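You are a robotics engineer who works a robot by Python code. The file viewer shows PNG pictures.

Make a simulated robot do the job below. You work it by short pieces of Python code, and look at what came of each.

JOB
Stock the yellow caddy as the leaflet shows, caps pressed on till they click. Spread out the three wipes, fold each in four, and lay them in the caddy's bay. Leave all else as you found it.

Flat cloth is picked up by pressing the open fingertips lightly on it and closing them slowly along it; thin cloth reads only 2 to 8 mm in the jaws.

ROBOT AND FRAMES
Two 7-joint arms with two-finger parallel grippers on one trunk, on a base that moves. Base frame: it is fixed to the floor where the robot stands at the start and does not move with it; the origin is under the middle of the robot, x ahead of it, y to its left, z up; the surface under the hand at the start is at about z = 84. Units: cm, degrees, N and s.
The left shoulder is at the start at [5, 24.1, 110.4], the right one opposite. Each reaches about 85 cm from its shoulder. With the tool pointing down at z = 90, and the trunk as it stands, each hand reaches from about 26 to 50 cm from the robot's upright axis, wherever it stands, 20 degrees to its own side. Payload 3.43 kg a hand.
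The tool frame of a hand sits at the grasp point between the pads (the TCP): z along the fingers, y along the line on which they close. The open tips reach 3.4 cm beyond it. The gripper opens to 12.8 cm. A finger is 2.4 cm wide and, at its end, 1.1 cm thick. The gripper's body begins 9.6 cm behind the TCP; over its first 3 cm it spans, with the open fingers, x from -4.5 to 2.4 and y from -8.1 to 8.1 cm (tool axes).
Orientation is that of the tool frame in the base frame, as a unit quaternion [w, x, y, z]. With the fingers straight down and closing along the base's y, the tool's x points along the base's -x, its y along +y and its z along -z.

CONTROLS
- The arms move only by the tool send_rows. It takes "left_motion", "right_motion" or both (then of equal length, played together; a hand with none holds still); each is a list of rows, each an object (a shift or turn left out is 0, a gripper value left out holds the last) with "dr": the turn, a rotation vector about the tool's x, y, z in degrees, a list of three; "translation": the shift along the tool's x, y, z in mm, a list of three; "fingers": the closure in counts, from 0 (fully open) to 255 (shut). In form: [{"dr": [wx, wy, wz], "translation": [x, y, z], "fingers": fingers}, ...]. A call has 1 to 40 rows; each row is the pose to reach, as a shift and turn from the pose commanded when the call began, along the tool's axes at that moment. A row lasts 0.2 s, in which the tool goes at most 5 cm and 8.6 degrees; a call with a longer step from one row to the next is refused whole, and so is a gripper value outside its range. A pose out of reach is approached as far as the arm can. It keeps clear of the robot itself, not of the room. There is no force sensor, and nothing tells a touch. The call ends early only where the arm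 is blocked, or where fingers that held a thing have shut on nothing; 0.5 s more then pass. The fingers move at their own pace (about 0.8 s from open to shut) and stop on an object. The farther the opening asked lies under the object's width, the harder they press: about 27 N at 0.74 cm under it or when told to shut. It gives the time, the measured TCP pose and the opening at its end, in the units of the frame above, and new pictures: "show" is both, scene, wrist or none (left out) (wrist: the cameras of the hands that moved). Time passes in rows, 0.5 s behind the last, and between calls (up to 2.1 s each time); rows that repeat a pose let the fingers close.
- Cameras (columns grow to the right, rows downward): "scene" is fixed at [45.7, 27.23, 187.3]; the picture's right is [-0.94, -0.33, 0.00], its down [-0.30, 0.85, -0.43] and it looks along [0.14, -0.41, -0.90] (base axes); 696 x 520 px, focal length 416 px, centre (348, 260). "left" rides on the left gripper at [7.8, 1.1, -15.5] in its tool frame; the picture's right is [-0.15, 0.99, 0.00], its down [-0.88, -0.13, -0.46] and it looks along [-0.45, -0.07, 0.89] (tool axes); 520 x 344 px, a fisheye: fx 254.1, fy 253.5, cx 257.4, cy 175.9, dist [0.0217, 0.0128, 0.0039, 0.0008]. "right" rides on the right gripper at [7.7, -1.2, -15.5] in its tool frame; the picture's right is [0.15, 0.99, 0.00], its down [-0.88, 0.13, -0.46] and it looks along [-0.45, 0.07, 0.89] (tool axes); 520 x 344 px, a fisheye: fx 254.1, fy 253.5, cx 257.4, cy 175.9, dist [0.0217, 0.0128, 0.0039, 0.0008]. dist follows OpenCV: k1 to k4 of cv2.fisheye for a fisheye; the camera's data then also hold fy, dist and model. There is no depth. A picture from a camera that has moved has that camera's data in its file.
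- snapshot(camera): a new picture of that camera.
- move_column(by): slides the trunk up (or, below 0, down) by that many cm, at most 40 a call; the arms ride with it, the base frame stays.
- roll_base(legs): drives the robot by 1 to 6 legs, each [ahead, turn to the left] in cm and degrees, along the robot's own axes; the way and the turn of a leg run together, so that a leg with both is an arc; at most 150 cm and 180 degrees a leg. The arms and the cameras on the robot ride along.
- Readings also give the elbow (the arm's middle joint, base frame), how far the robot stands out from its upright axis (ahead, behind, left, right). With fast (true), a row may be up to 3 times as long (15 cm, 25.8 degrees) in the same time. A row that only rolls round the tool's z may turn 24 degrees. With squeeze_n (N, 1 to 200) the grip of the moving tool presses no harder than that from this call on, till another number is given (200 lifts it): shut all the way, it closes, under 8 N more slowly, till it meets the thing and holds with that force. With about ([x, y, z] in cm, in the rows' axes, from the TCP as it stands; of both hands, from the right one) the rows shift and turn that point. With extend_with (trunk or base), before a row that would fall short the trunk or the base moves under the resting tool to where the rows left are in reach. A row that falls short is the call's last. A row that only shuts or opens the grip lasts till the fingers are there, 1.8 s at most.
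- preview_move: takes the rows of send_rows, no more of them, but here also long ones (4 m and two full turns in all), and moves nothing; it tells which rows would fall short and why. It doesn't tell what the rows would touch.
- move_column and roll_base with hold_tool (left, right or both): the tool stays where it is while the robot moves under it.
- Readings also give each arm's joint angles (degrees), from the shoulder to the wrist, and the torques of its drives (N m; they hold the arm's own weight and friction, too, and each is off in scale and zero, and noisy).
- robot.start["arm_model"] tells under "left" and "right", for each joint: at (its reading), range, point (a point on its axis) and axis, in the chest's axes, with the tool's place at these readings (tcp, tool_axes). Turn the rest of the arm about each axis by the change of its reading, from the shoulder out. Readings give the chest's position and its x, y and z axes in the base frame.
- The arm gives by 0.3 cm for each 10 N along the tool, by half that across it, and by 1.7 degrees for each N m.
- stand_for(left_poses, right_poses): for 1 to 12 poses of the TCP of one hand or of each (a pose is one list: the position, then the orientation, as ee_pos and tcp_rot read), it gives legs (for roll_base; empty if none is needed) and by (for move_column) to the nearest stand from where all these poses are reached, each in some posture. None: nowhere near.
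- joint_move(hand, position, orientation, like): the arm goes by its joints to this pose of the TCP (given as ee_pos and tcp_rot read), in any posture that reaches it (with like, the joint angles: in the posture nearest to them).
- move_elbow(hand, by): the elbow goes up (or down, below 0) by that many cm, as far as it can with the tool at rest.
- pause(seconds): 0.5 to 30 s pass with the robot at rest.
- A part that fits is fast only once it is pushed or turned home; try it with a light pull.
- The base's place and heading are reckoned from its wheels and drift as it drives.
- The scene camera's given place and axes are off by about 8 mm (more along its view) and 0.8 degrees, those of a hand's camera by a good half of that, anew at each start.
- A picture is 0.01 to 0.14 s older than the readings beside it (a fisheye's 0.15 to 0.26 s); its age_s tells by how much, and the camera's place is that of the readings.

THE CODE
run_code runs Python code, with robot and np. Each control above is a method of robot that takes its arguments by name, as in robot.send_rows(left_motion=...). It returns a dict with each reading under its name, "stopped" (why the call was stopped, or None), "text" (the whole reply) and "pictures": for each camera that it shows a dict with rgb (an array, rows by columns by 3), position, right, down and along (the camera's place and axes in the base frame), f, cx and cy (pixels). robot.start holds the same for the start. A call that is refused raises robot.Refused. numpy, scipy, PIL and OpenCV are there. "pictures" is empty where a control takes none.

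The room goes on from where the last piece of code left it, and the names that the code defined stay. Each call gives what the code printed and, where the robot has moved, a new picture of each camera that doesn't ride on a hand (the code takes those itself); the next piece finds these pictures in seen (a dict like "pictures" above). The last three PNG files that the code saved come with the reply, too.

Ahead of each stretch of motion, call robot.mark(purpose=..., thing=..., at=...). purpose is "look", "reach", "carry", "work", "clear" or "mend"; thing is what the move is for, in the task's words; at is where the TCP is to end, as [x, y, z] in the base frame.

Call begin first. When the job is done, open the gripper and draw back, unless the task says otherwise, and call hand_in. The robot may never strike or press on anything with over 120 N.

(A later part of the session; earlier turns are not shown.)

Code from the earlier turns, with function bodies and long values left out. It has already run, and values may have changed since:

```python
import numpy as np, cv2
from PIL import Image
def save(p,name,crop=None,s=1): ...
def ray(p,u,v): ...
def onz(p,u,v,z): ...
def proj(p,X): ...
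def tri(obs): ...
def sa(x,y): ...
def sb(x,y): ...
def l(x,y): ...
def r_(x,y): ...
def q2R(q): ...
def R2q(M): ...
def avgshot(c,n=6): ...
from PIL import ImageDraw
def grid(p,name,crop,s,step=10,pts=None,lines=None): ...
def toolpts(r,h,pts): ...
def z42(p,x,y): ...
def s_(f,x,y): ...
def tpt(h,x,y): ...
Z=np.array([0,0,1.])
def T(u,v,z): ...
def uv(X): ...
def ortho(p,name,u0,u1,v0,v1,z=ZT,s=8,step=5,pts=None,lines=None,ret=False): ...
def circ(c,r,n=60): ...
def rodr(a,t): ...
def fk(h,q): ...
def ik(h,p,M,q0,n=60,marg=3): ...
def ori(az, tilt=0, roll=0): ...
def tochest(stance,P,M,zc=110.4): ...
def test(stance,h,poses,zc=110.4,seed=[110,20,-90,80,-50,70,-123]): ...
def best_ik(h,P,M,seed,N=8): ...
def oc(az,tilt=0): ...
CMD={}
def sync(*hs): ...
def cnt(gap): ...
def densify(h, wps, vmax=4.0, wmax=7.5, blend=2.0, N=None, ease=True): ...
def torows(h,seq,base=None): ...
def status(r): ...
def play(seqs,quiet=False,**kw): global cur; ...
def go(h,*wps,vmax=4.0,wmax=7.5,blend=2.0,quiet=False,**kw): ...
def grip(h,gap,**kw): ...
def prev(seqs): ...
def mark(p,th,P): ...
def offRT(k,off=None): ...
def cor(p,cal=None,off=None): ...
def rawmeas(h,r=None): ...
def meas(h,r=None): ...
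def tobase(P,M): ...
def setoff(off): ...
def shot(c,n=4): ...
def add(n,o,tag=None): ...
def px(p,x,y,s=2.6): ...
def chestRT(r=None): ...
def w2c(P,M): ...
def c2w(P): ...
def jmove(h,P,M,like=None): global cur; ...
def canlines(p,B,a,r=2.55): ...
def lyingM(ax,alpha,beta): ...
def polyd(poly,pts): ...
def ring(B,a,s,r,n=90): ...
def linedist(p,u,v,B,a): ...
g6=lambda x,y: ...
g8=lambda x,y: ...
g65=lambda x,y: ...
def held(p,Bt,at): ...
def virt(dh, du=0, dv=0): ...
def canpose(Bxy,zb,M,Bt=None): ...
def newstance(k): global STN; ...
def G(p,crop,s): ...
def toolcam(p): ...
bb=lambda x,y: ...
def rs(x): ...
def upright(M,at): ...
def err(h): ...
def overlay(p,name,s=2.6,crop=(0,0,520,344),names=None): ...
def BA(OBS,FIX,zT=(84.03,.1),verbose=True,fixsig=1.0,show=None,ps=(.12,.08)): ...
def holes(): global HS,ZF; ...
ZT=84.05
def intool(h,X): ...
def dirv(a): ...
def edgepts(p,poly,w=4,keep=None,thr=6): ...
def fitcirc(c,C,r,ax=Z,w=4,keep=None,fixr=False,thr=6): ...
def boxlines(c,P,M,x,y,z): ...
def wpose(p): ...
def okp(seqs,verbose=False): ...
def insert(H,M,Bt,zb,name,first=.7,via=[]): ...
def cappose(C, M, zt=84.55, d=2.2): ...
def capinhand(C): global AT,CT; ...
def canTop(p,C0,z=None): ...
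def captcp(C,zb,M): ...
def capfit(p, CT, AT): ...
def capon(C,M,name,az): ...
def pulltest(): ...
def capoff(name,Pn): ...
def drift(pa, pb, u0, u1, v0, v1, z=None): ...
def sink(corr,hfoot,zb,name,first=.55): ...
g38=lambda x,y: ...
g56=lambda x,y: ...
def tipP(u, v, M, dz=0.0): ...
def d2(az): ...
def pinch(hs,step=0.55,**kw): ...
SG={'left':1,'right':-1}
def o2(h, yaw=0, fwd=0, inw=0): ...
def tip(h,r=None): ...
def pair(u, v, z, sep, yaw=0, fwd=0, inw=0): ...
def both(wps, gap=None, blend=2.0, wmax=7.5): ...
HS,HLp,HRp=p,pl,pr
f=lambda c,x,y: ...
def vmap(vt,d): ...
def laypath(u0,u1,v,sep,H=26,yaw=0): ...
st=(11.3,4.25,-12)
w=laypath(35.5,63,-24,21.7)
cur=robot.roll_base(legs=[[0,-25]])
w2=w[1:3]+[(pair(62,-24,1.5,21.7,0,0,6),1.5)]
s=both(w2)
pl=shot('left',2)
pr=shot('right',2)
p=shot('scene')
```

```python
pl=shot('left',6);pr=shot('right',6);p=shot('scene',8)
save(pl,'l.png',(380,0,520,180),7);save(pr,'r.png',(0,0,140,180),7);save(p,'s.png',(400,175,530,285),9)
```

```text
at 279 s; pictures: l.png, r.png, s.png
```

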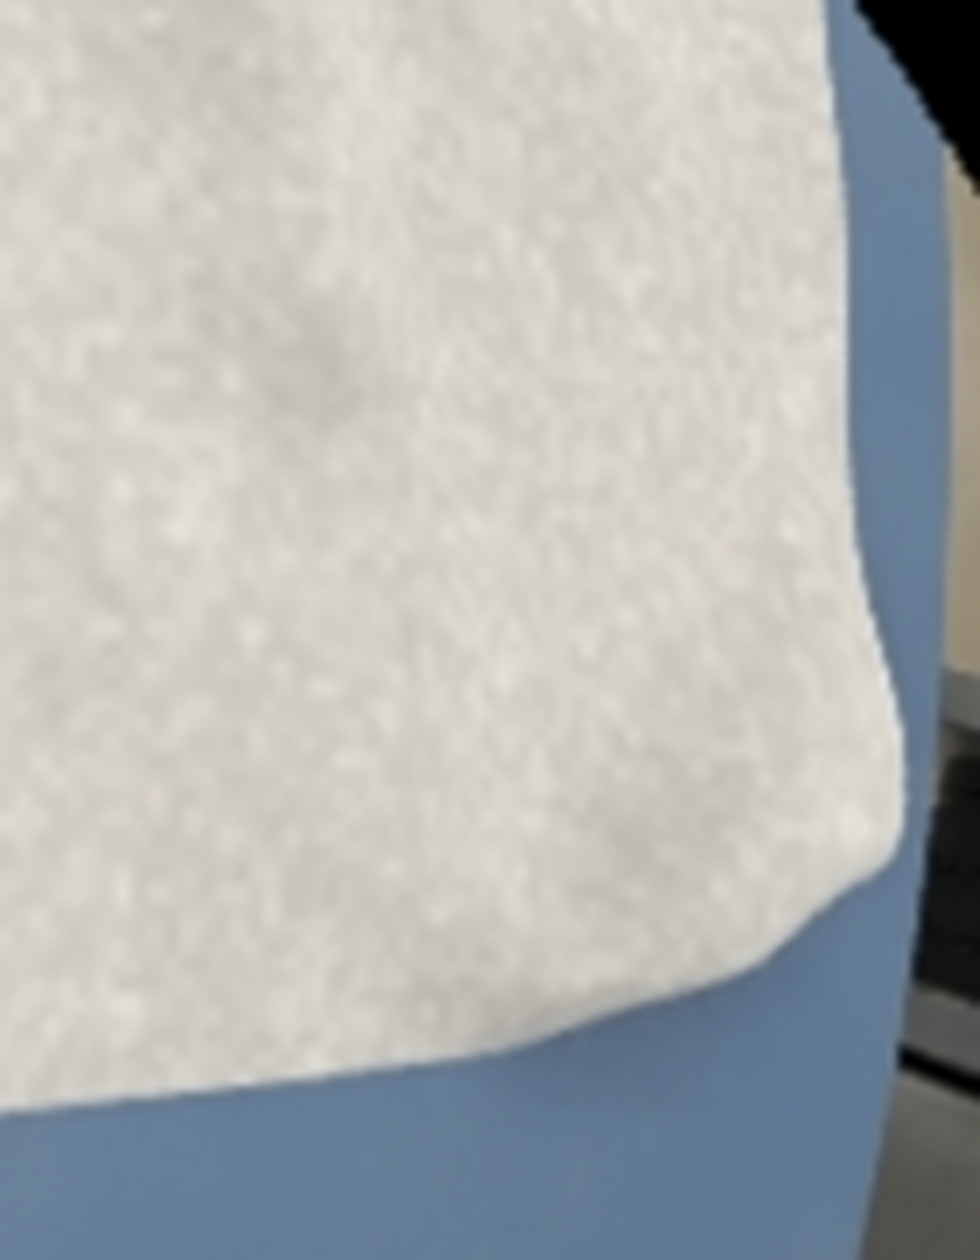

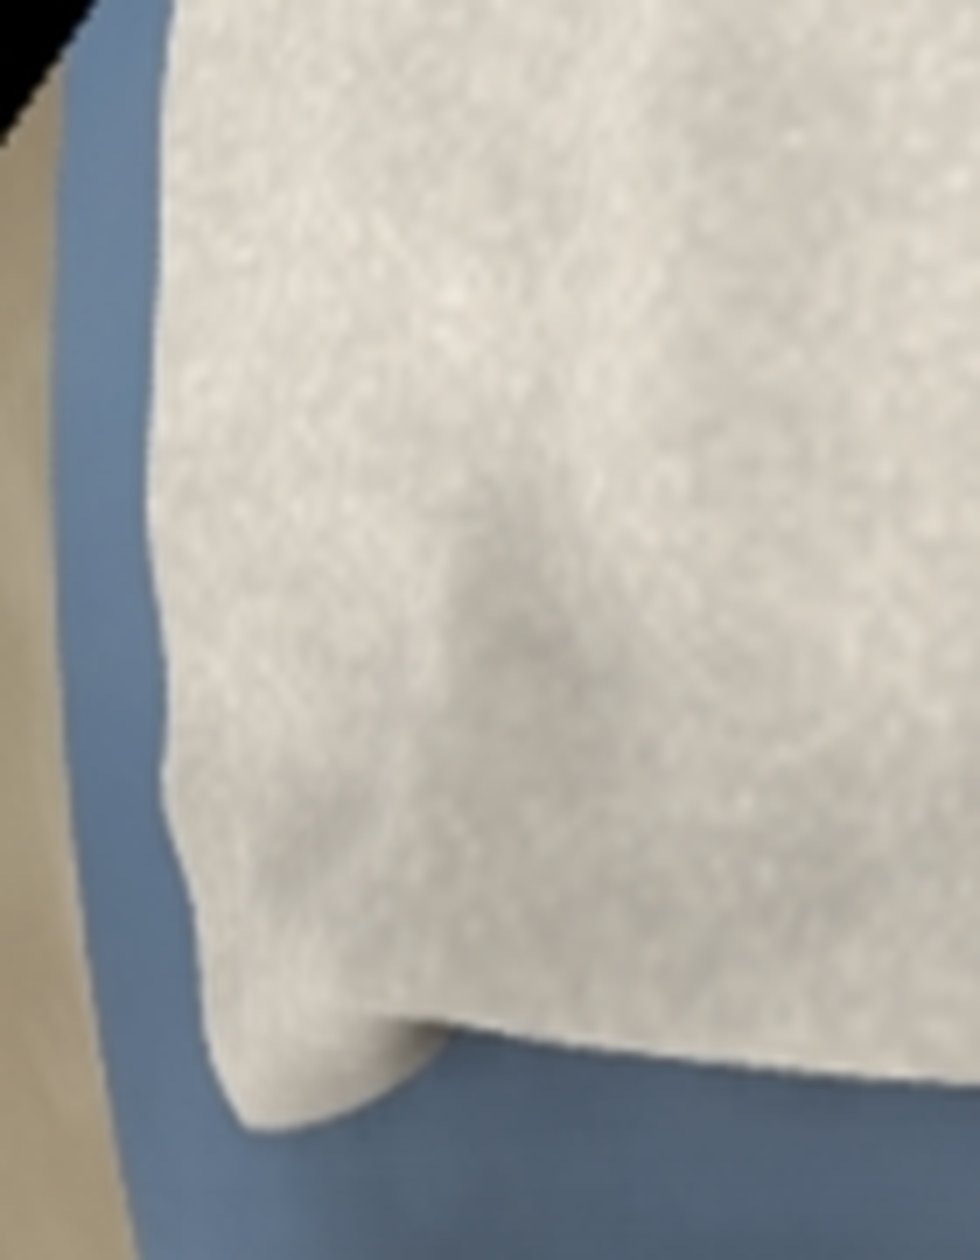

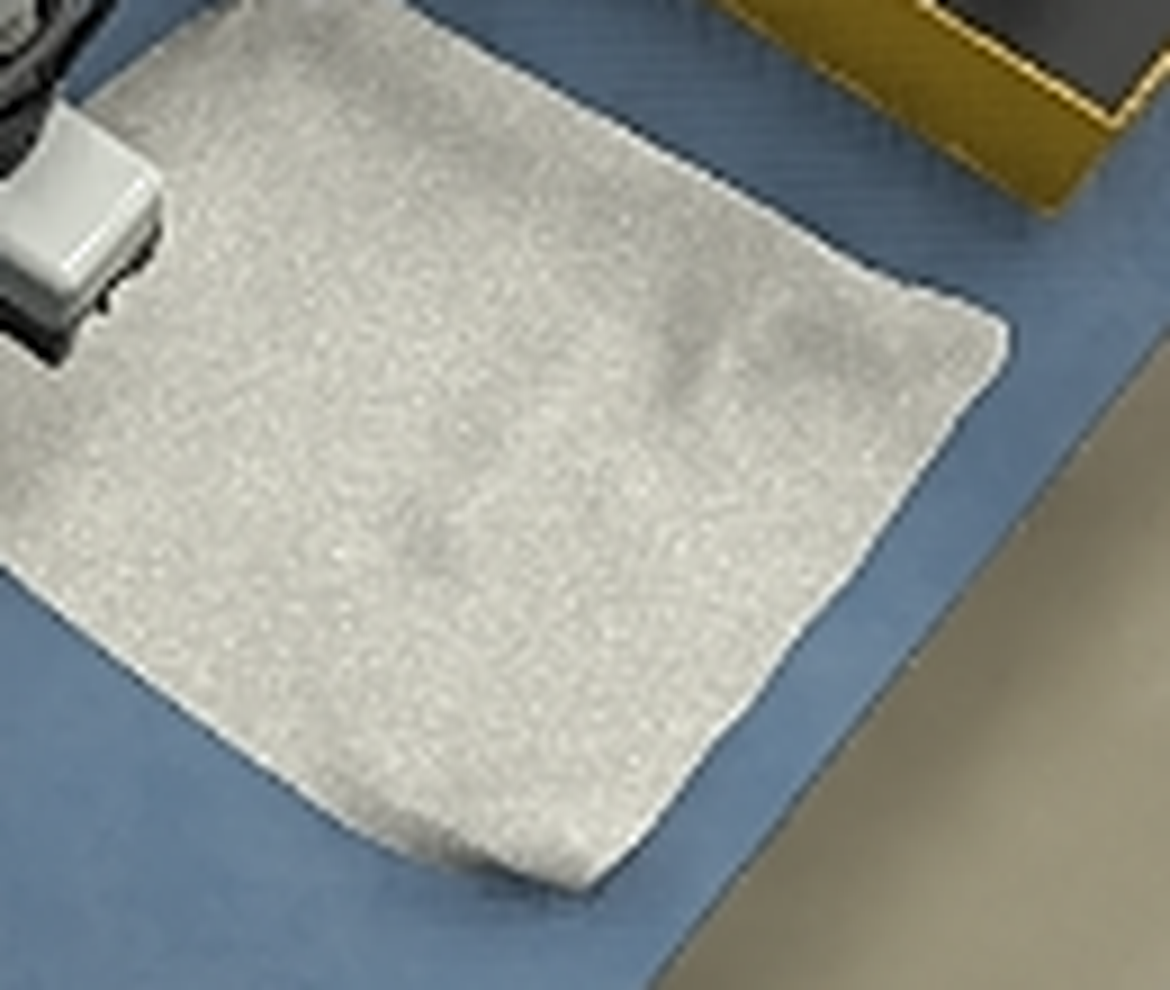

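```python
def enh(p,name,crop,s,lo=1,hi=99):
    a=p['rgb'][crop[1]:crop[3],crop[0]:crop[2]].astype(float);l,h_=np.percentile(a,[lo,hi]);a=np.clip((a-l)/(h_-l),0,1)*255
    Image.fromarray(a.astype(np.uint8)).resize((int(a.shape[1]*s),int(a.shape[0]*s)),Image.LANCZOS).save(name)
enh(HLp,'l.png',(195,0,375,170),6);enh(HRp,'r.png',(150,0,330,170),6)
a=ortho(cor(p),'',32,66,-41,-7,z=ZT+.1,s=28,ret=True).astype(float).mean(2)
a=cv2.GaussianBlur(a,(0,0),6);Image.fromarray((np.clip((a-165)/45,0,1)*255).astype(np.uint8)).save('o.png')
```

```text
at 279 s; pictures: l.png, r.png, o.png
```

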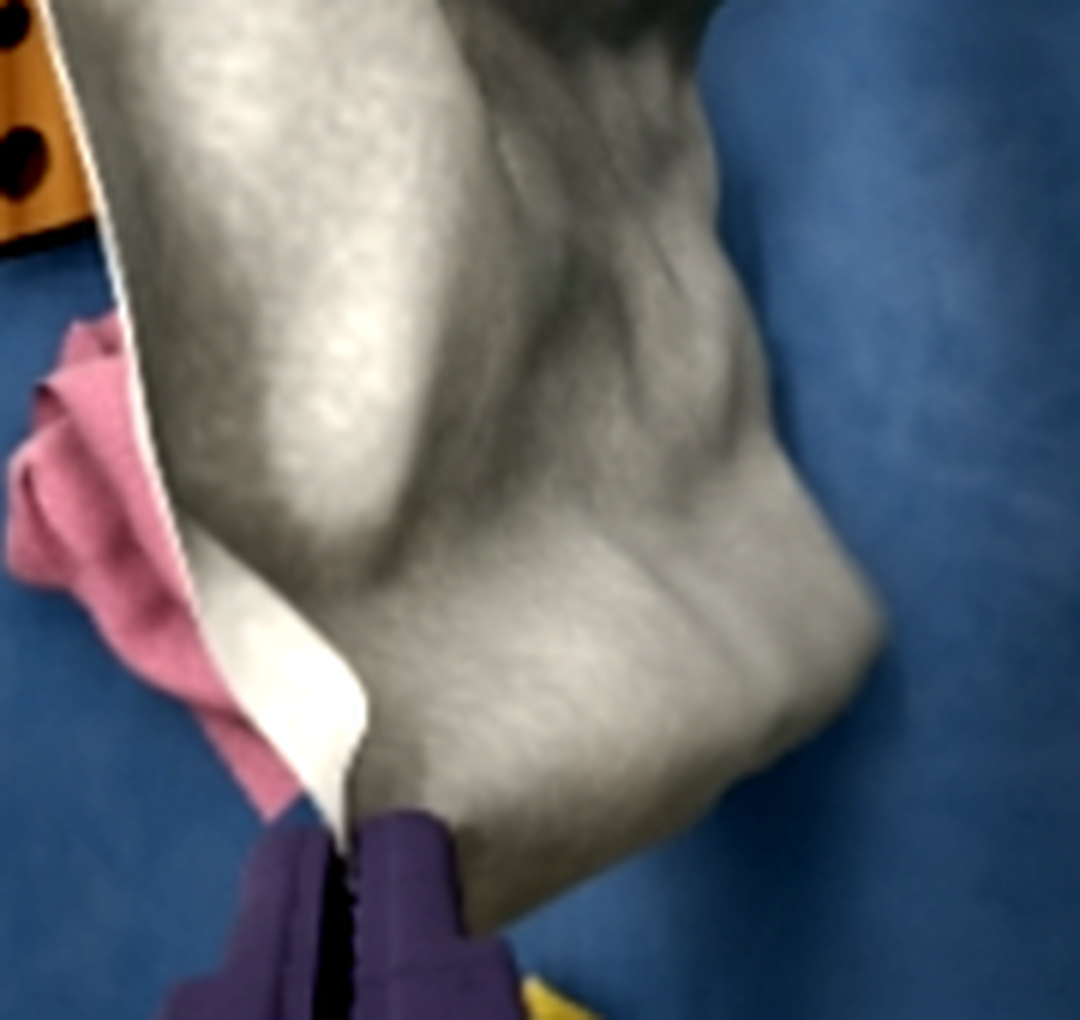

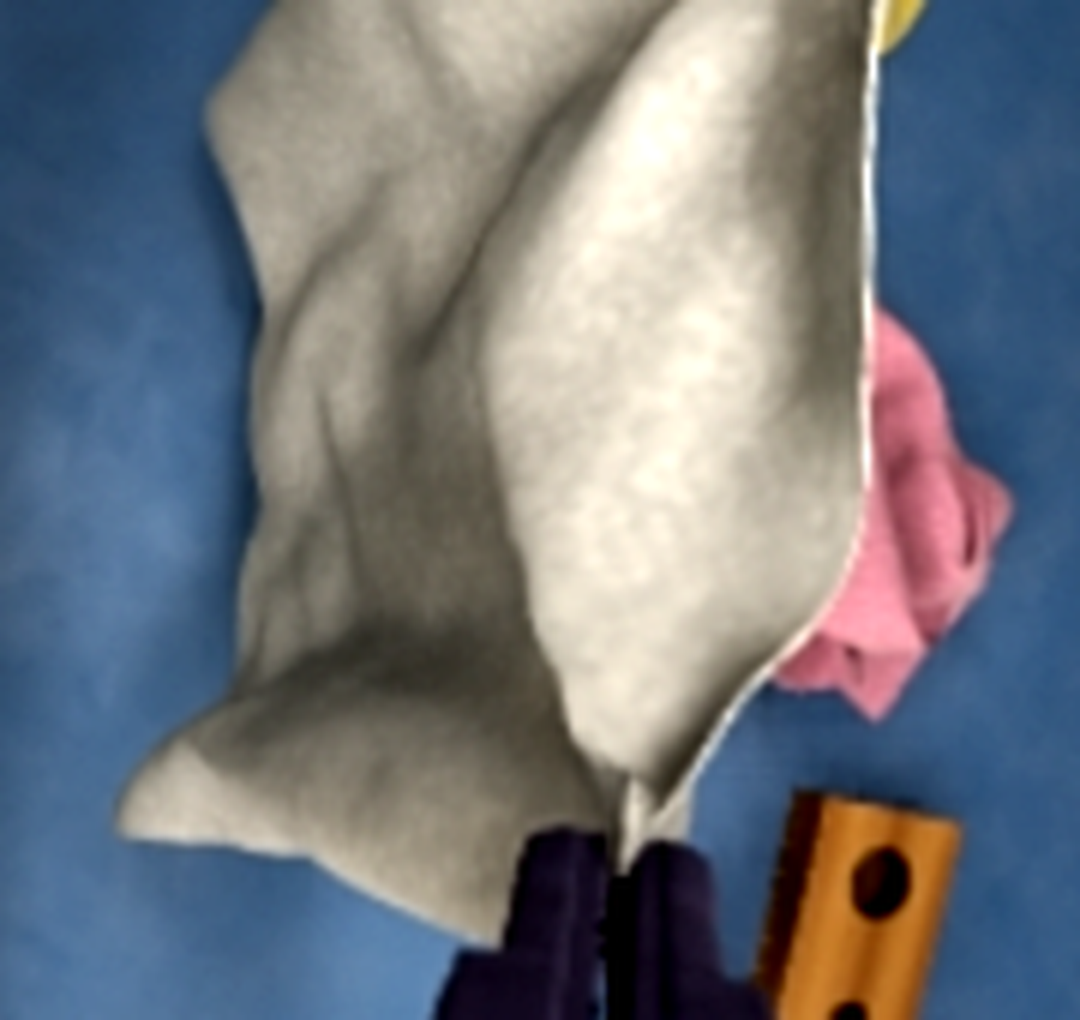

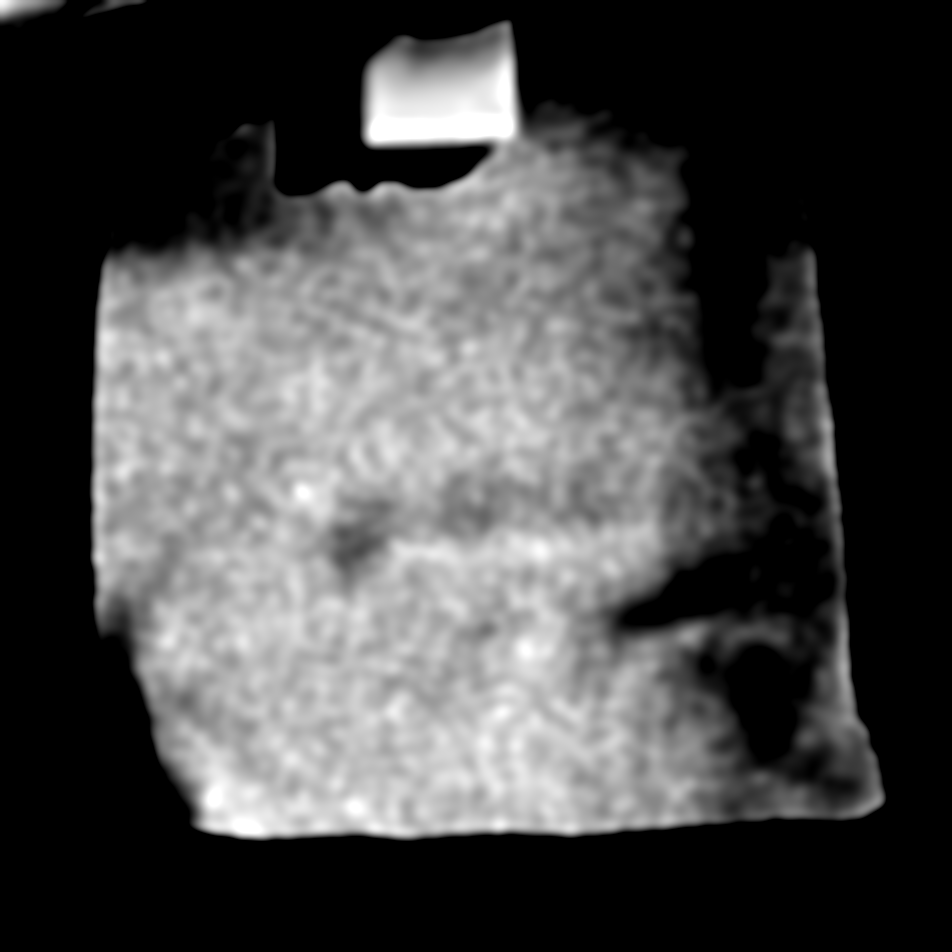

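```python
ims=[ortho(cor(q),'',30,52,-43,-5,z=ZT,s=30,ret=True) for q in(p,pl,pr)]
im=Image.fromarray(np.vstack(ims));d=ImageDraw.Draw(im,'RGBA')
for k in range(3):
    for u in range(31,52,1):
        y=k*660+(52-u)*30;d.line([0,y,1140,y],fill=(255,0,0,90 if u%5==0 else 30));d.text((2,y-10),str(u),fill=(255,255,0))
im.save('o.png')
```

```text
at 279 s; pictures: o.png
```

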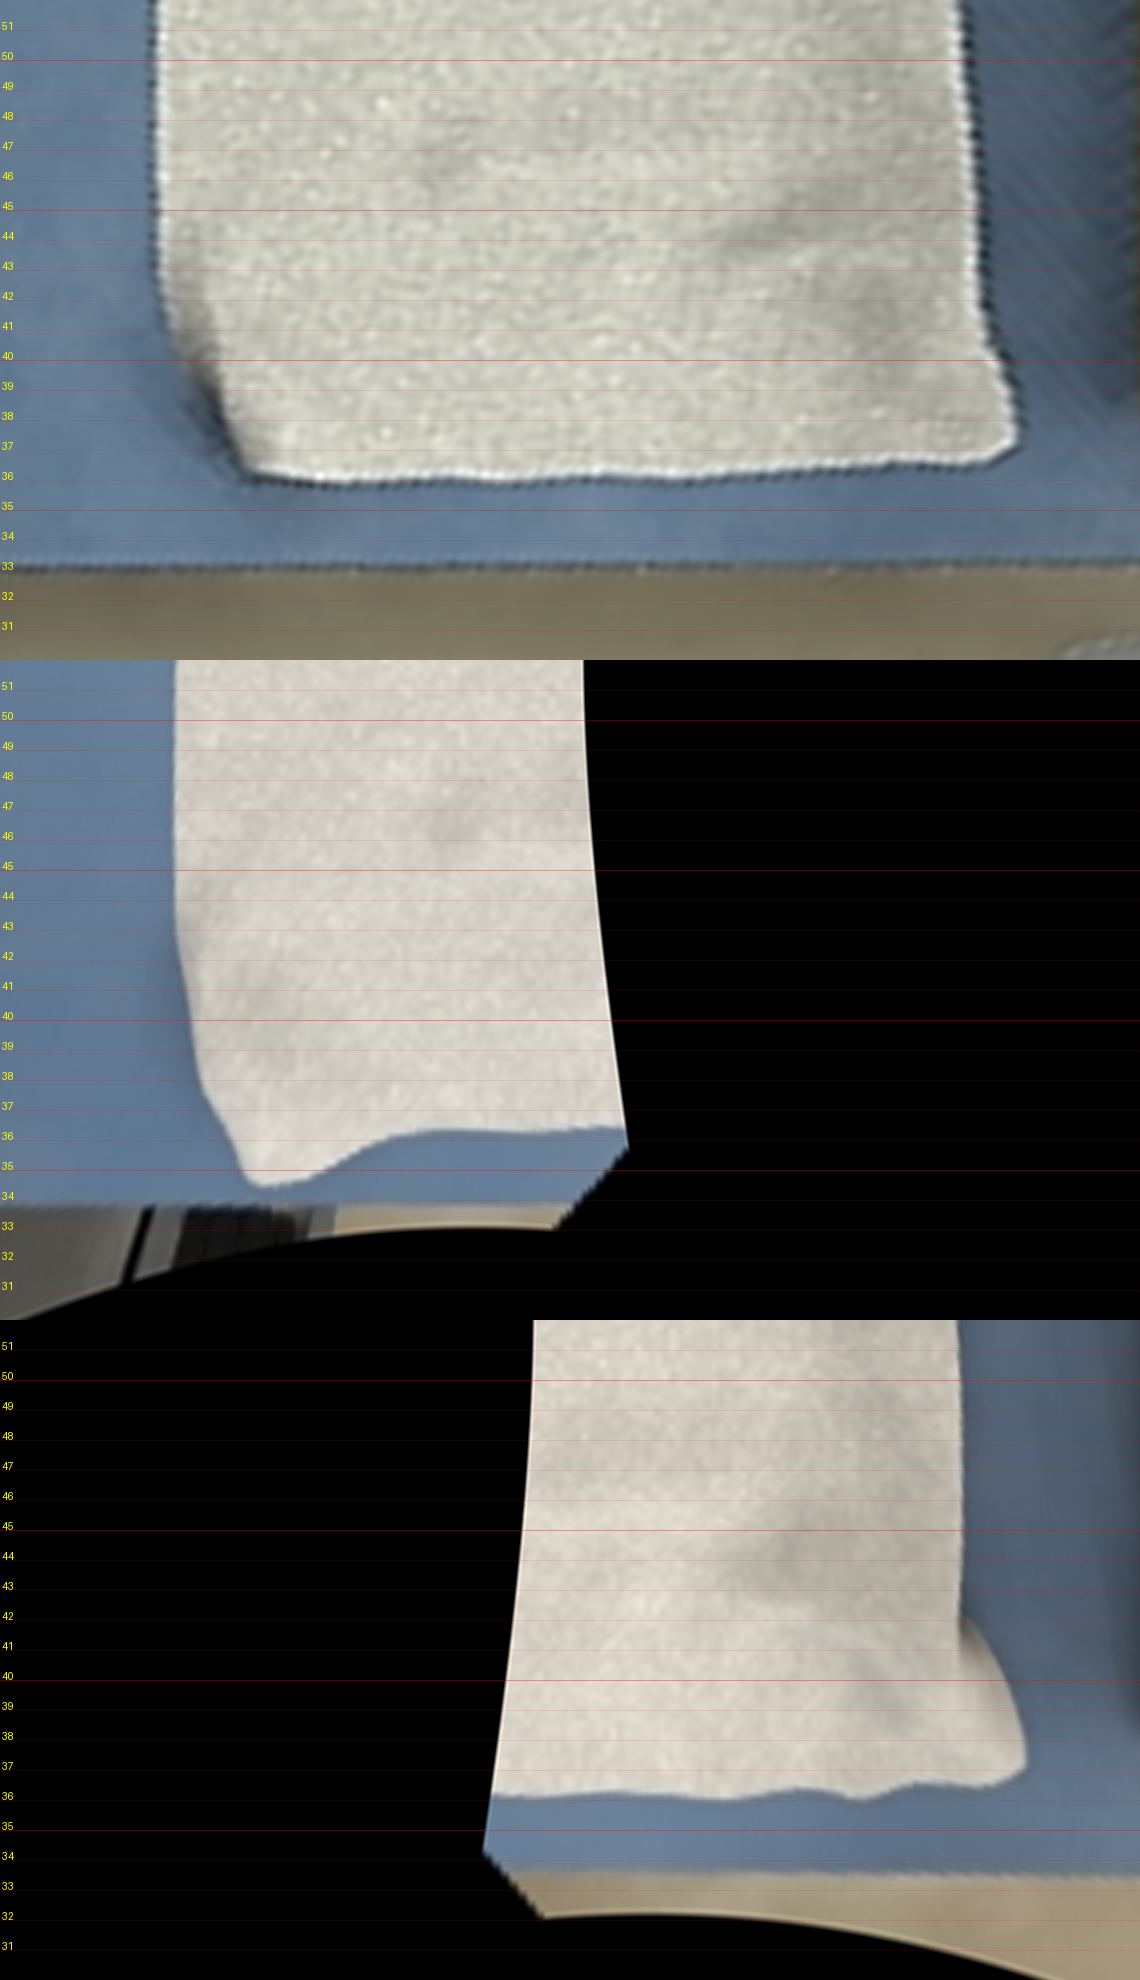

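```python
w2=[(pair(65,-24,0.8,22.6,0,0,5),1.0)]
s=both(w2);assert okp(s)
mark('work','grey wipe',w2[-1][0]['right'][0])
play(s)
pl=shot('left');pr=shot('right');save(pl,'l.png',None,2);save(pr,'r.png',None,2)
p=shot('scene',6);ortho(cor(p),'o.png',30,72,-45,-3,z=ZT+.1,s=22)
```

```text
t 280.6 stopped None
  left [ 65.08 -12.4   88.25] err [0.08 0.   0.01] 0.2deg gap 0.22 [ 95.   6. -96.  58. -82.  83. -20.]
  right [ 65.04 -35.67  88.22] err [ 0.04 -0.07 -0.02] 0.2deg gap 0.22 [  95.   18. -102.   38.  -74.   87.  -88.]
at 281 s; pictures: scene, l.png, r.png, o.png
```

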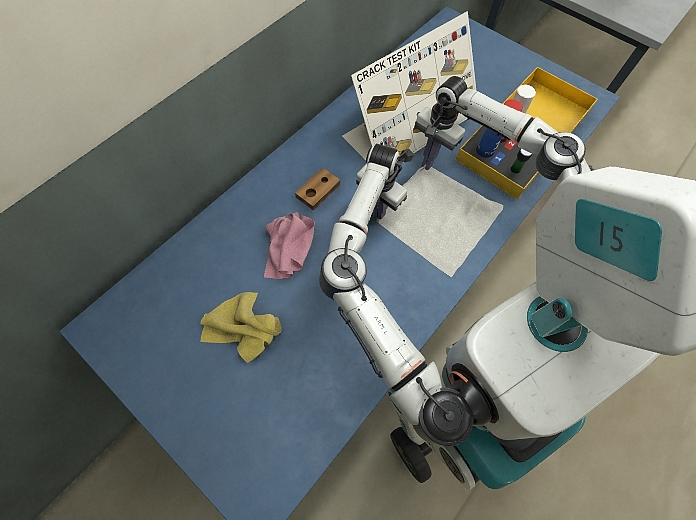

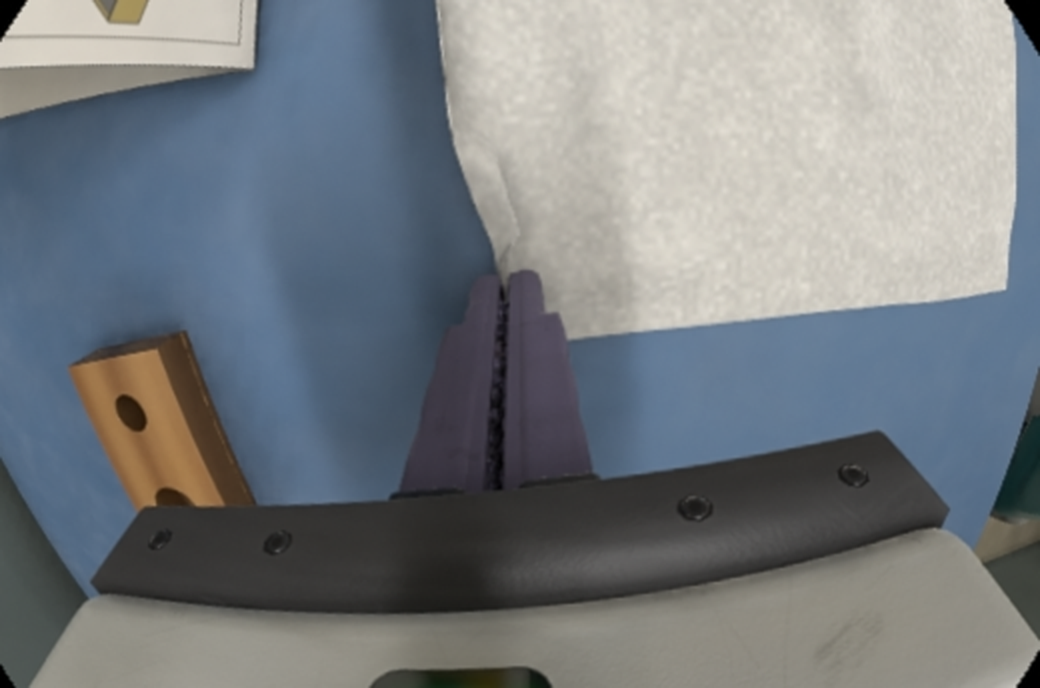

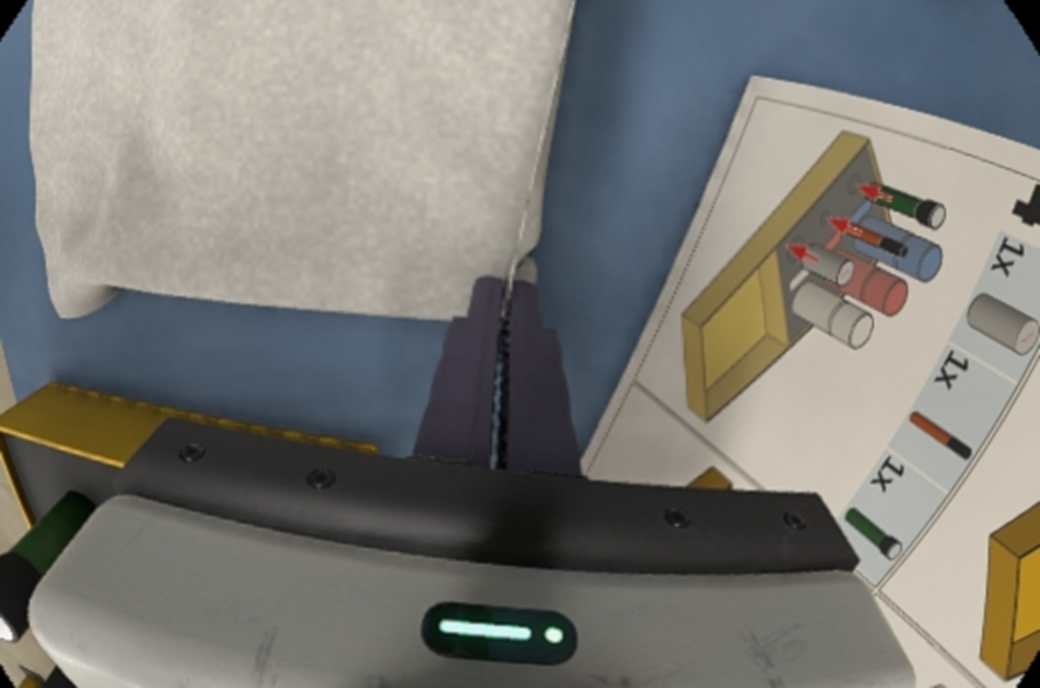

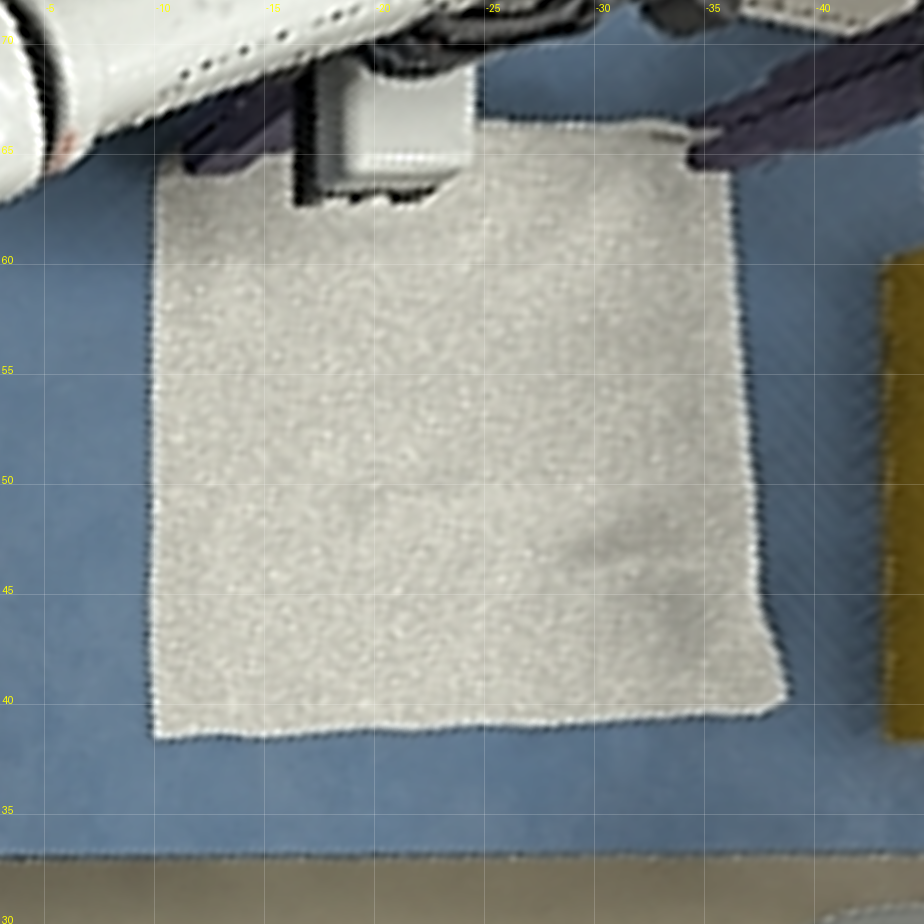

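```python
P,M=CMD['right']
mark('mend','grey wipe',P+Z*6)
grip('right',3.5,quiet=True)
MD=oc(0,0)
w=[(P+Z*4,M,3.5,2.0),(T(56,-30,96),oc(55,4),3.5,3.0)]
assert okp({'right':densify('right',w)})
go('right',*w)
pr=shot('right');save(pr,'r.png',None,2.6)
p=shot('scene',6);ortho(cor(p),'o.png',30,72,-45,-3,z=ZT+.1,s=22);ortho(cor(pr),'a.png',30,72,-45,-3,z=ZT+.1,s=22)
```

```text
t 283.6 stopped None
  left [ 65.   -12.48  88.25] err [-0.   -0.07  0.01] 0.2deg gap 0.22 [ 95.   5. -96.  58. -82.  83. -20.]
  right [ 56.03 -30.11  95.96] err [ 0.03 -0.11 -0.04] 0.2deg gap 3.53 [ 110.   35. -104.   82.  -72.   87.  -28.]
at 284 s; pictures: scene, r.png, o.png, a.png
```

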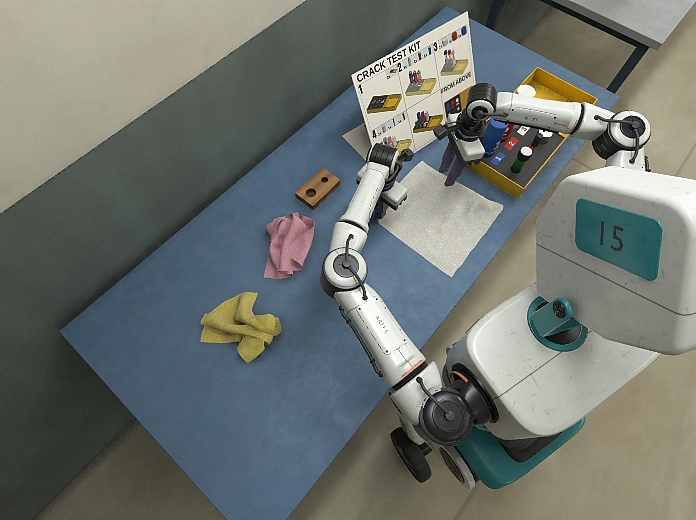

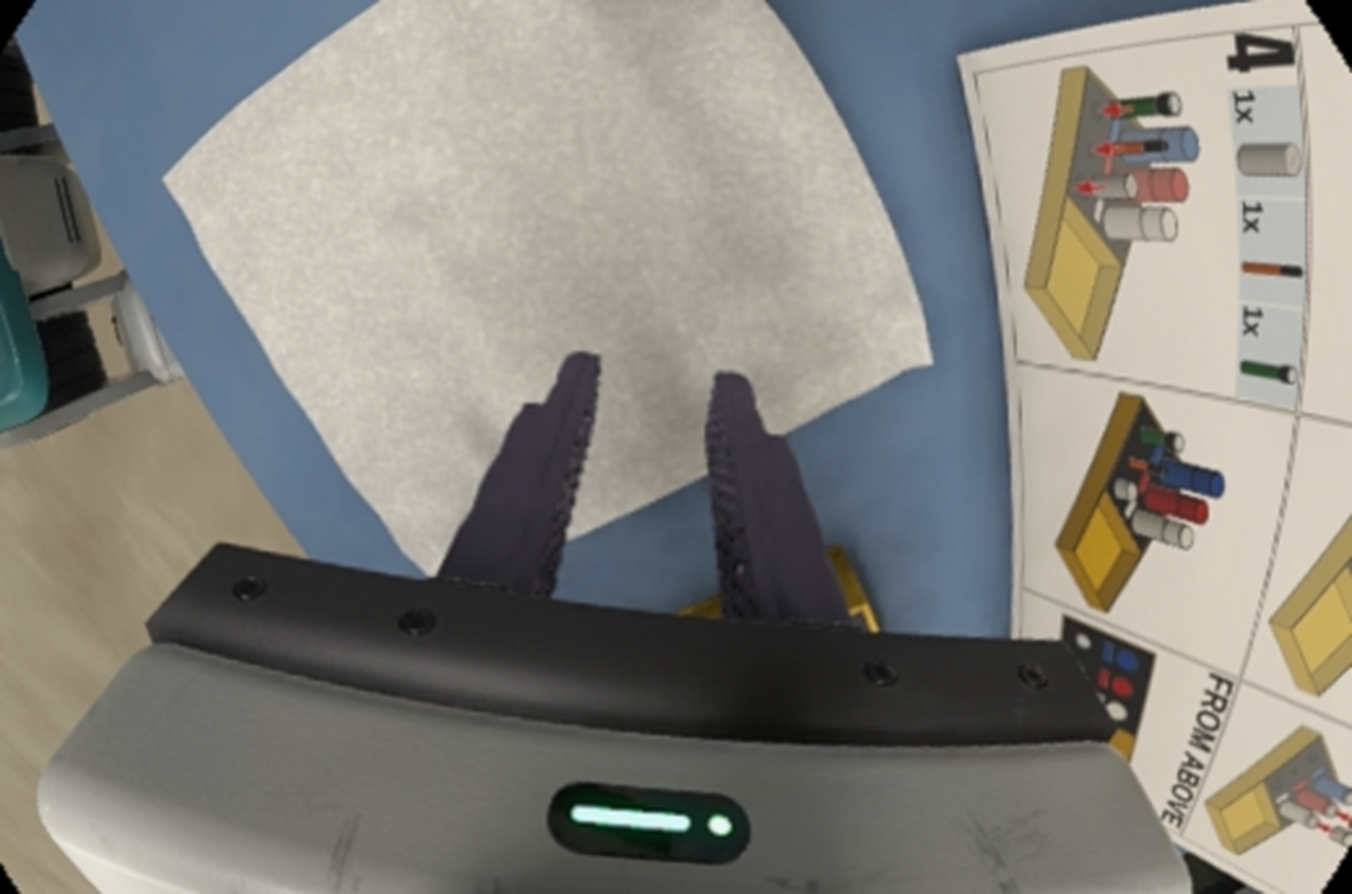

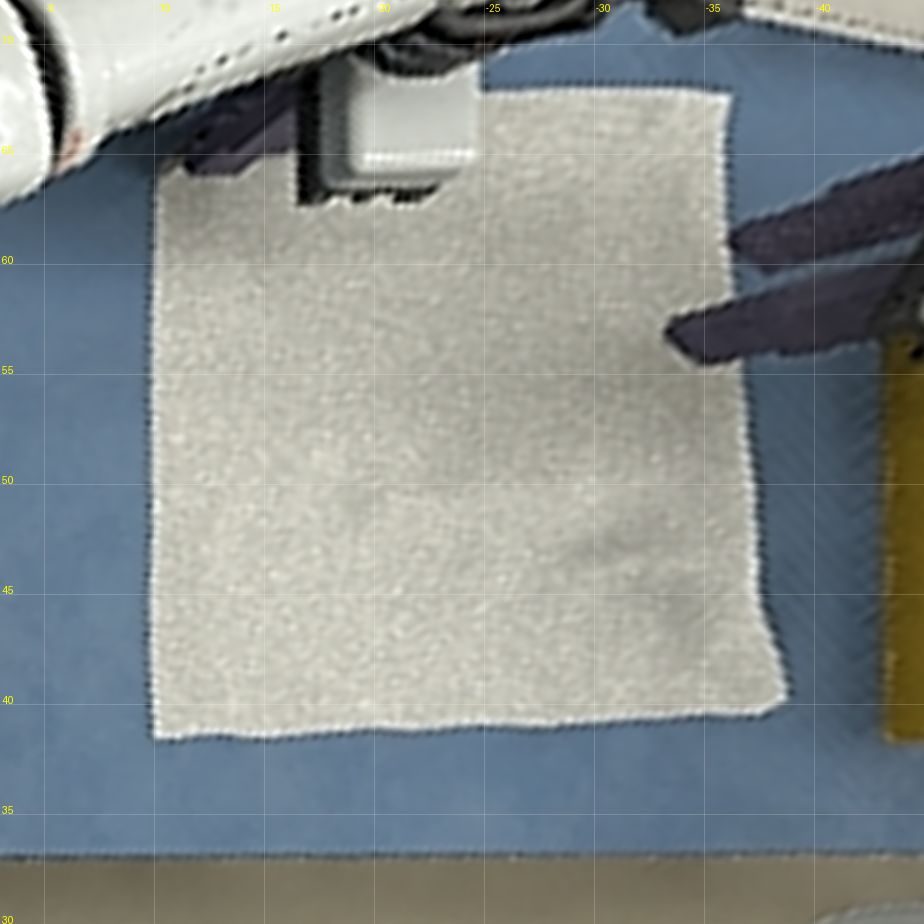

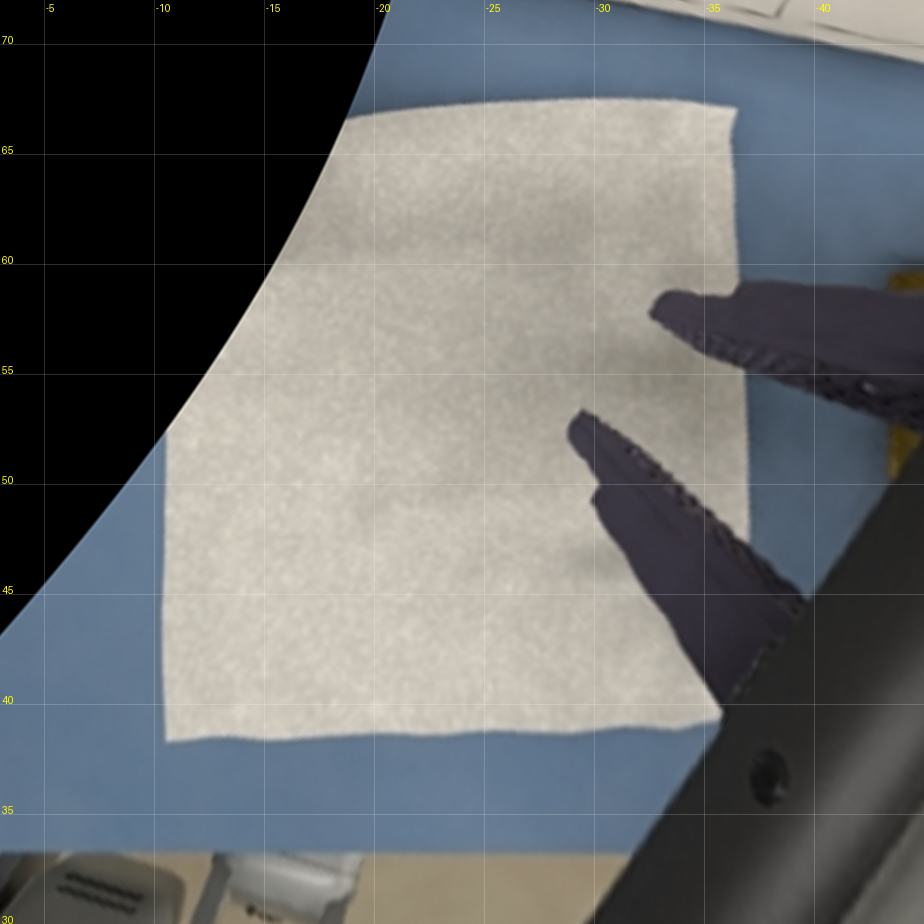

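```python
pr=shot('right',16);pl=shot('left',16);p=shot('scene',16)
enh(pr,'r.png',(45,20,215,235),5.5,0.5,99.9)
def flat(q,name,u0,u1,v0,v1,s=28,sg=3,rng_=14):
    a=ortho(cor(q),'',u0,u1,v0,v1,z=ZT+.1,s=s,ret=True).astype(float).mean(2)
    m=(a>140).astype(float);b=cv2.GaussianBlur(a*m,(0,0),90)/np.maximum(cv2.GaussianBlur(m,(0,0),90),1e-3)
    a=cv2.GaussianBlur(a*m,(0,0),sg)/np.maximum(cv2.GaussianBlur(m,(0,0),sg),1e-3)
    Image.fromarray((np.clip((a-b)/rng_/2+.5,0,1)*255*m).astype(np.uint8)).save(name)
flat(pr,'a.png',35,70,-41,-7,sg=7);flat(p,'o.png',35,70,-41,-7,sg=7)
```

```text
at 284 s; pictures: r.png, a.png, o.png
```

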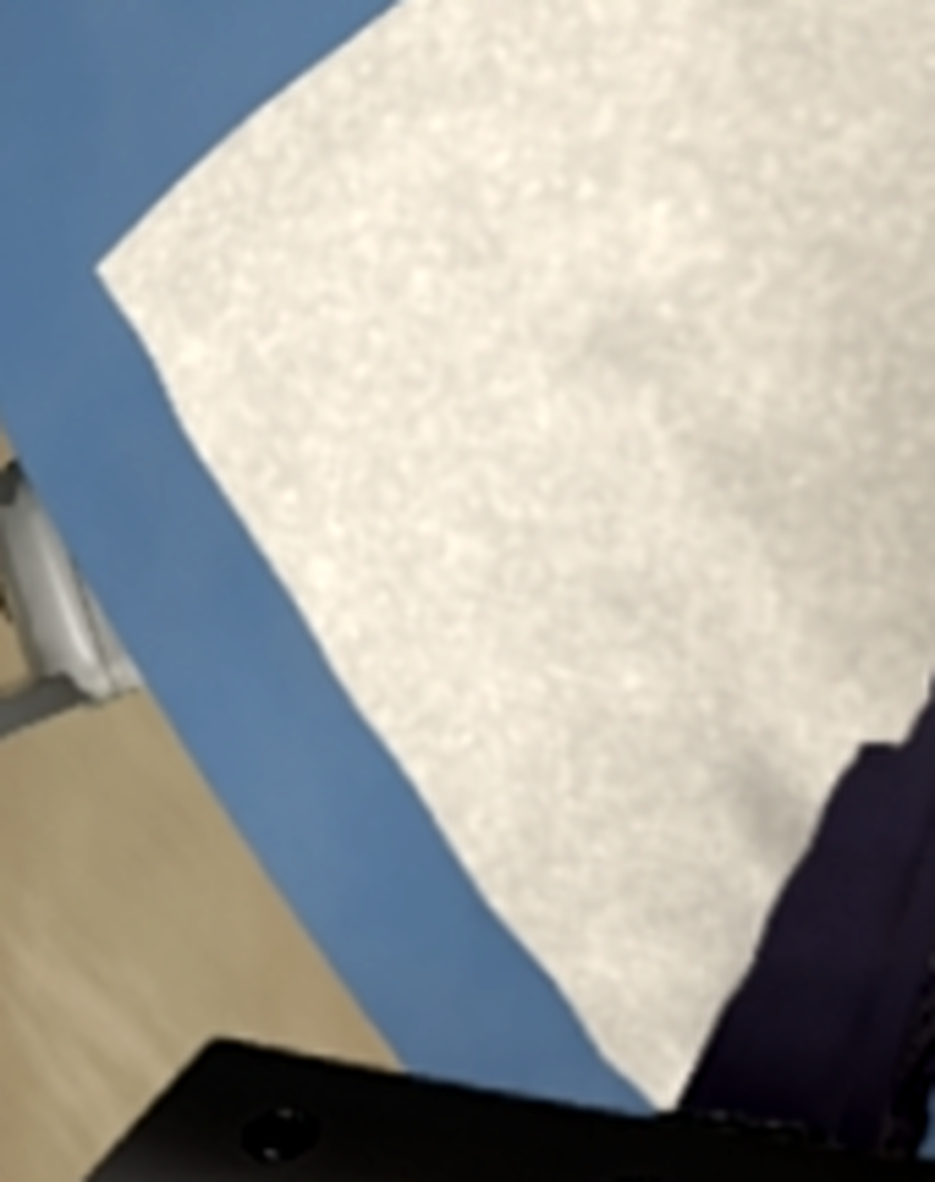

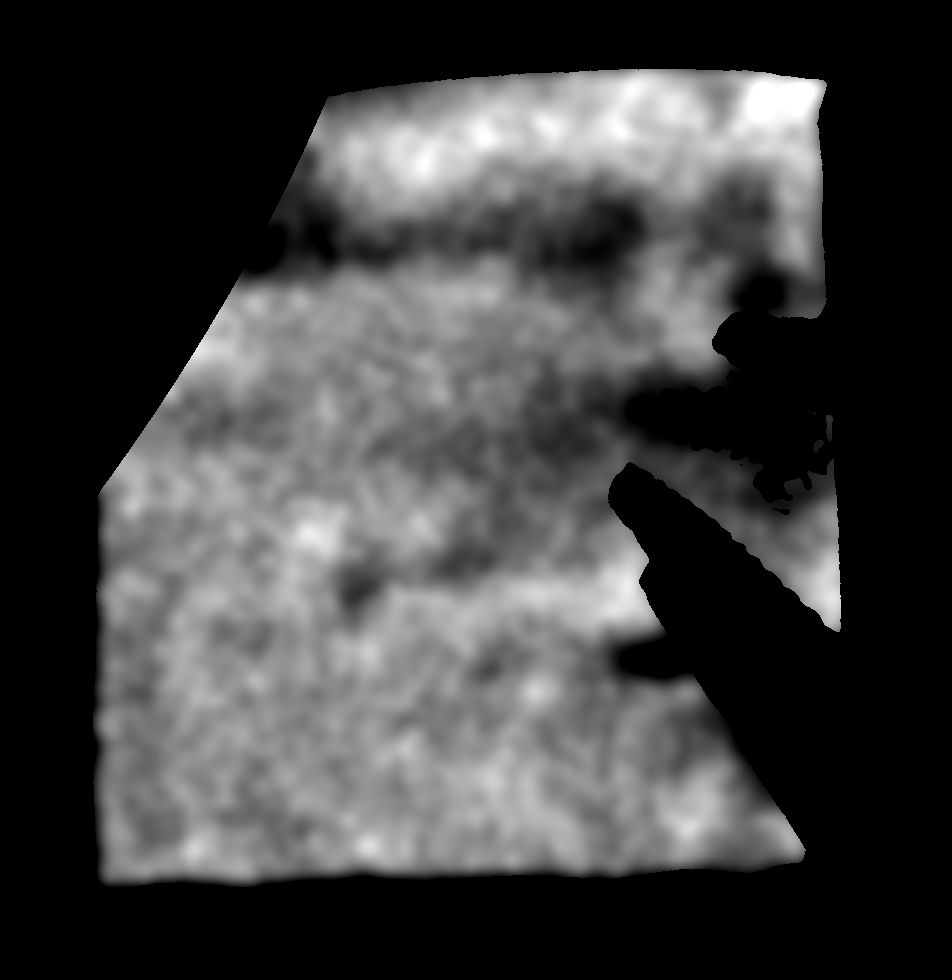

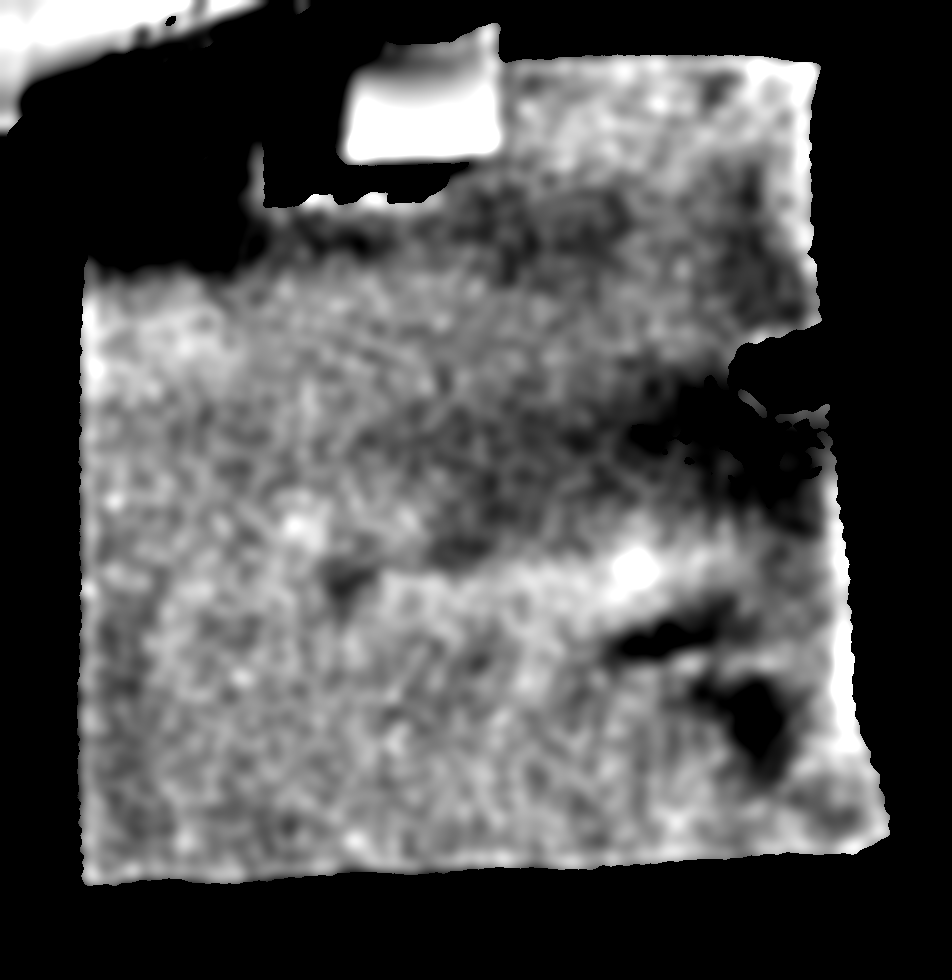

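```python
cl,cr,cs=cor(HLp),cor(HRp),cor(HS)
f=lambda c,x,y:(c,x/2.6-.5,y/2.6-.5)
def epi(src,x,y,zs): return [onz(src,x,y,z) for z in zs]
zs=[84.1,87,90,93,96,100,105]
L1=epi(cl,888/2.6-.5,268/2.6-.5,zs);L2=epi(cr,443/2.6-.5,358/2.6-.5,zs);L3=epi(cs,327.4,303.1,zs)
for L in(L1,L2,L3): print([uv(x).round(1).tolist() for x in L])
grid(HS,'s.png',(300,160,440,330),7,0,pts=np.vstack([proj(cs,L1),proj(cs,L2)]))
grid(HLp,'l.png',(195,0,375,220),5,0,pts=proj(cl,L3))
grid(HRp,'r.png',(150,0,330,170),5,0,pts=np.vstack([proj(cr,L1),proj(cr,L3)]))
```

```text
[[53.4, 15.7, 84.1], [53.0, 15.6, 87.0], [52.5, 15.5, 90.0], [52.1, 15.4, 93.0], [51.6, 15.3, 96.0], [51.0, 15.2, 100.0], [50.3, 15.0, 105.0]]
[[54.9, -6.7, 84.1], [54.5, -6.3, 87.0], [54.0, -5.8, 90.0], [53.6, -5.4, 93.0], [53.1, -5.0, 96.0], [52.5, -4.4, 100.0], [51.8, -3.7, 105.0]]
[[58.4, 17.3, 84.1], [57.6, 18.0, 87.0], [56.9, 18.7, 90.0], [56.1, 19.4, 93.0], [55.3, 20.1, 96.0], [54.2, 21.0, 100.0], [52.9, 22.2, 105.0]]
at 284 s; pictures: s.png, l.png, r.png
```

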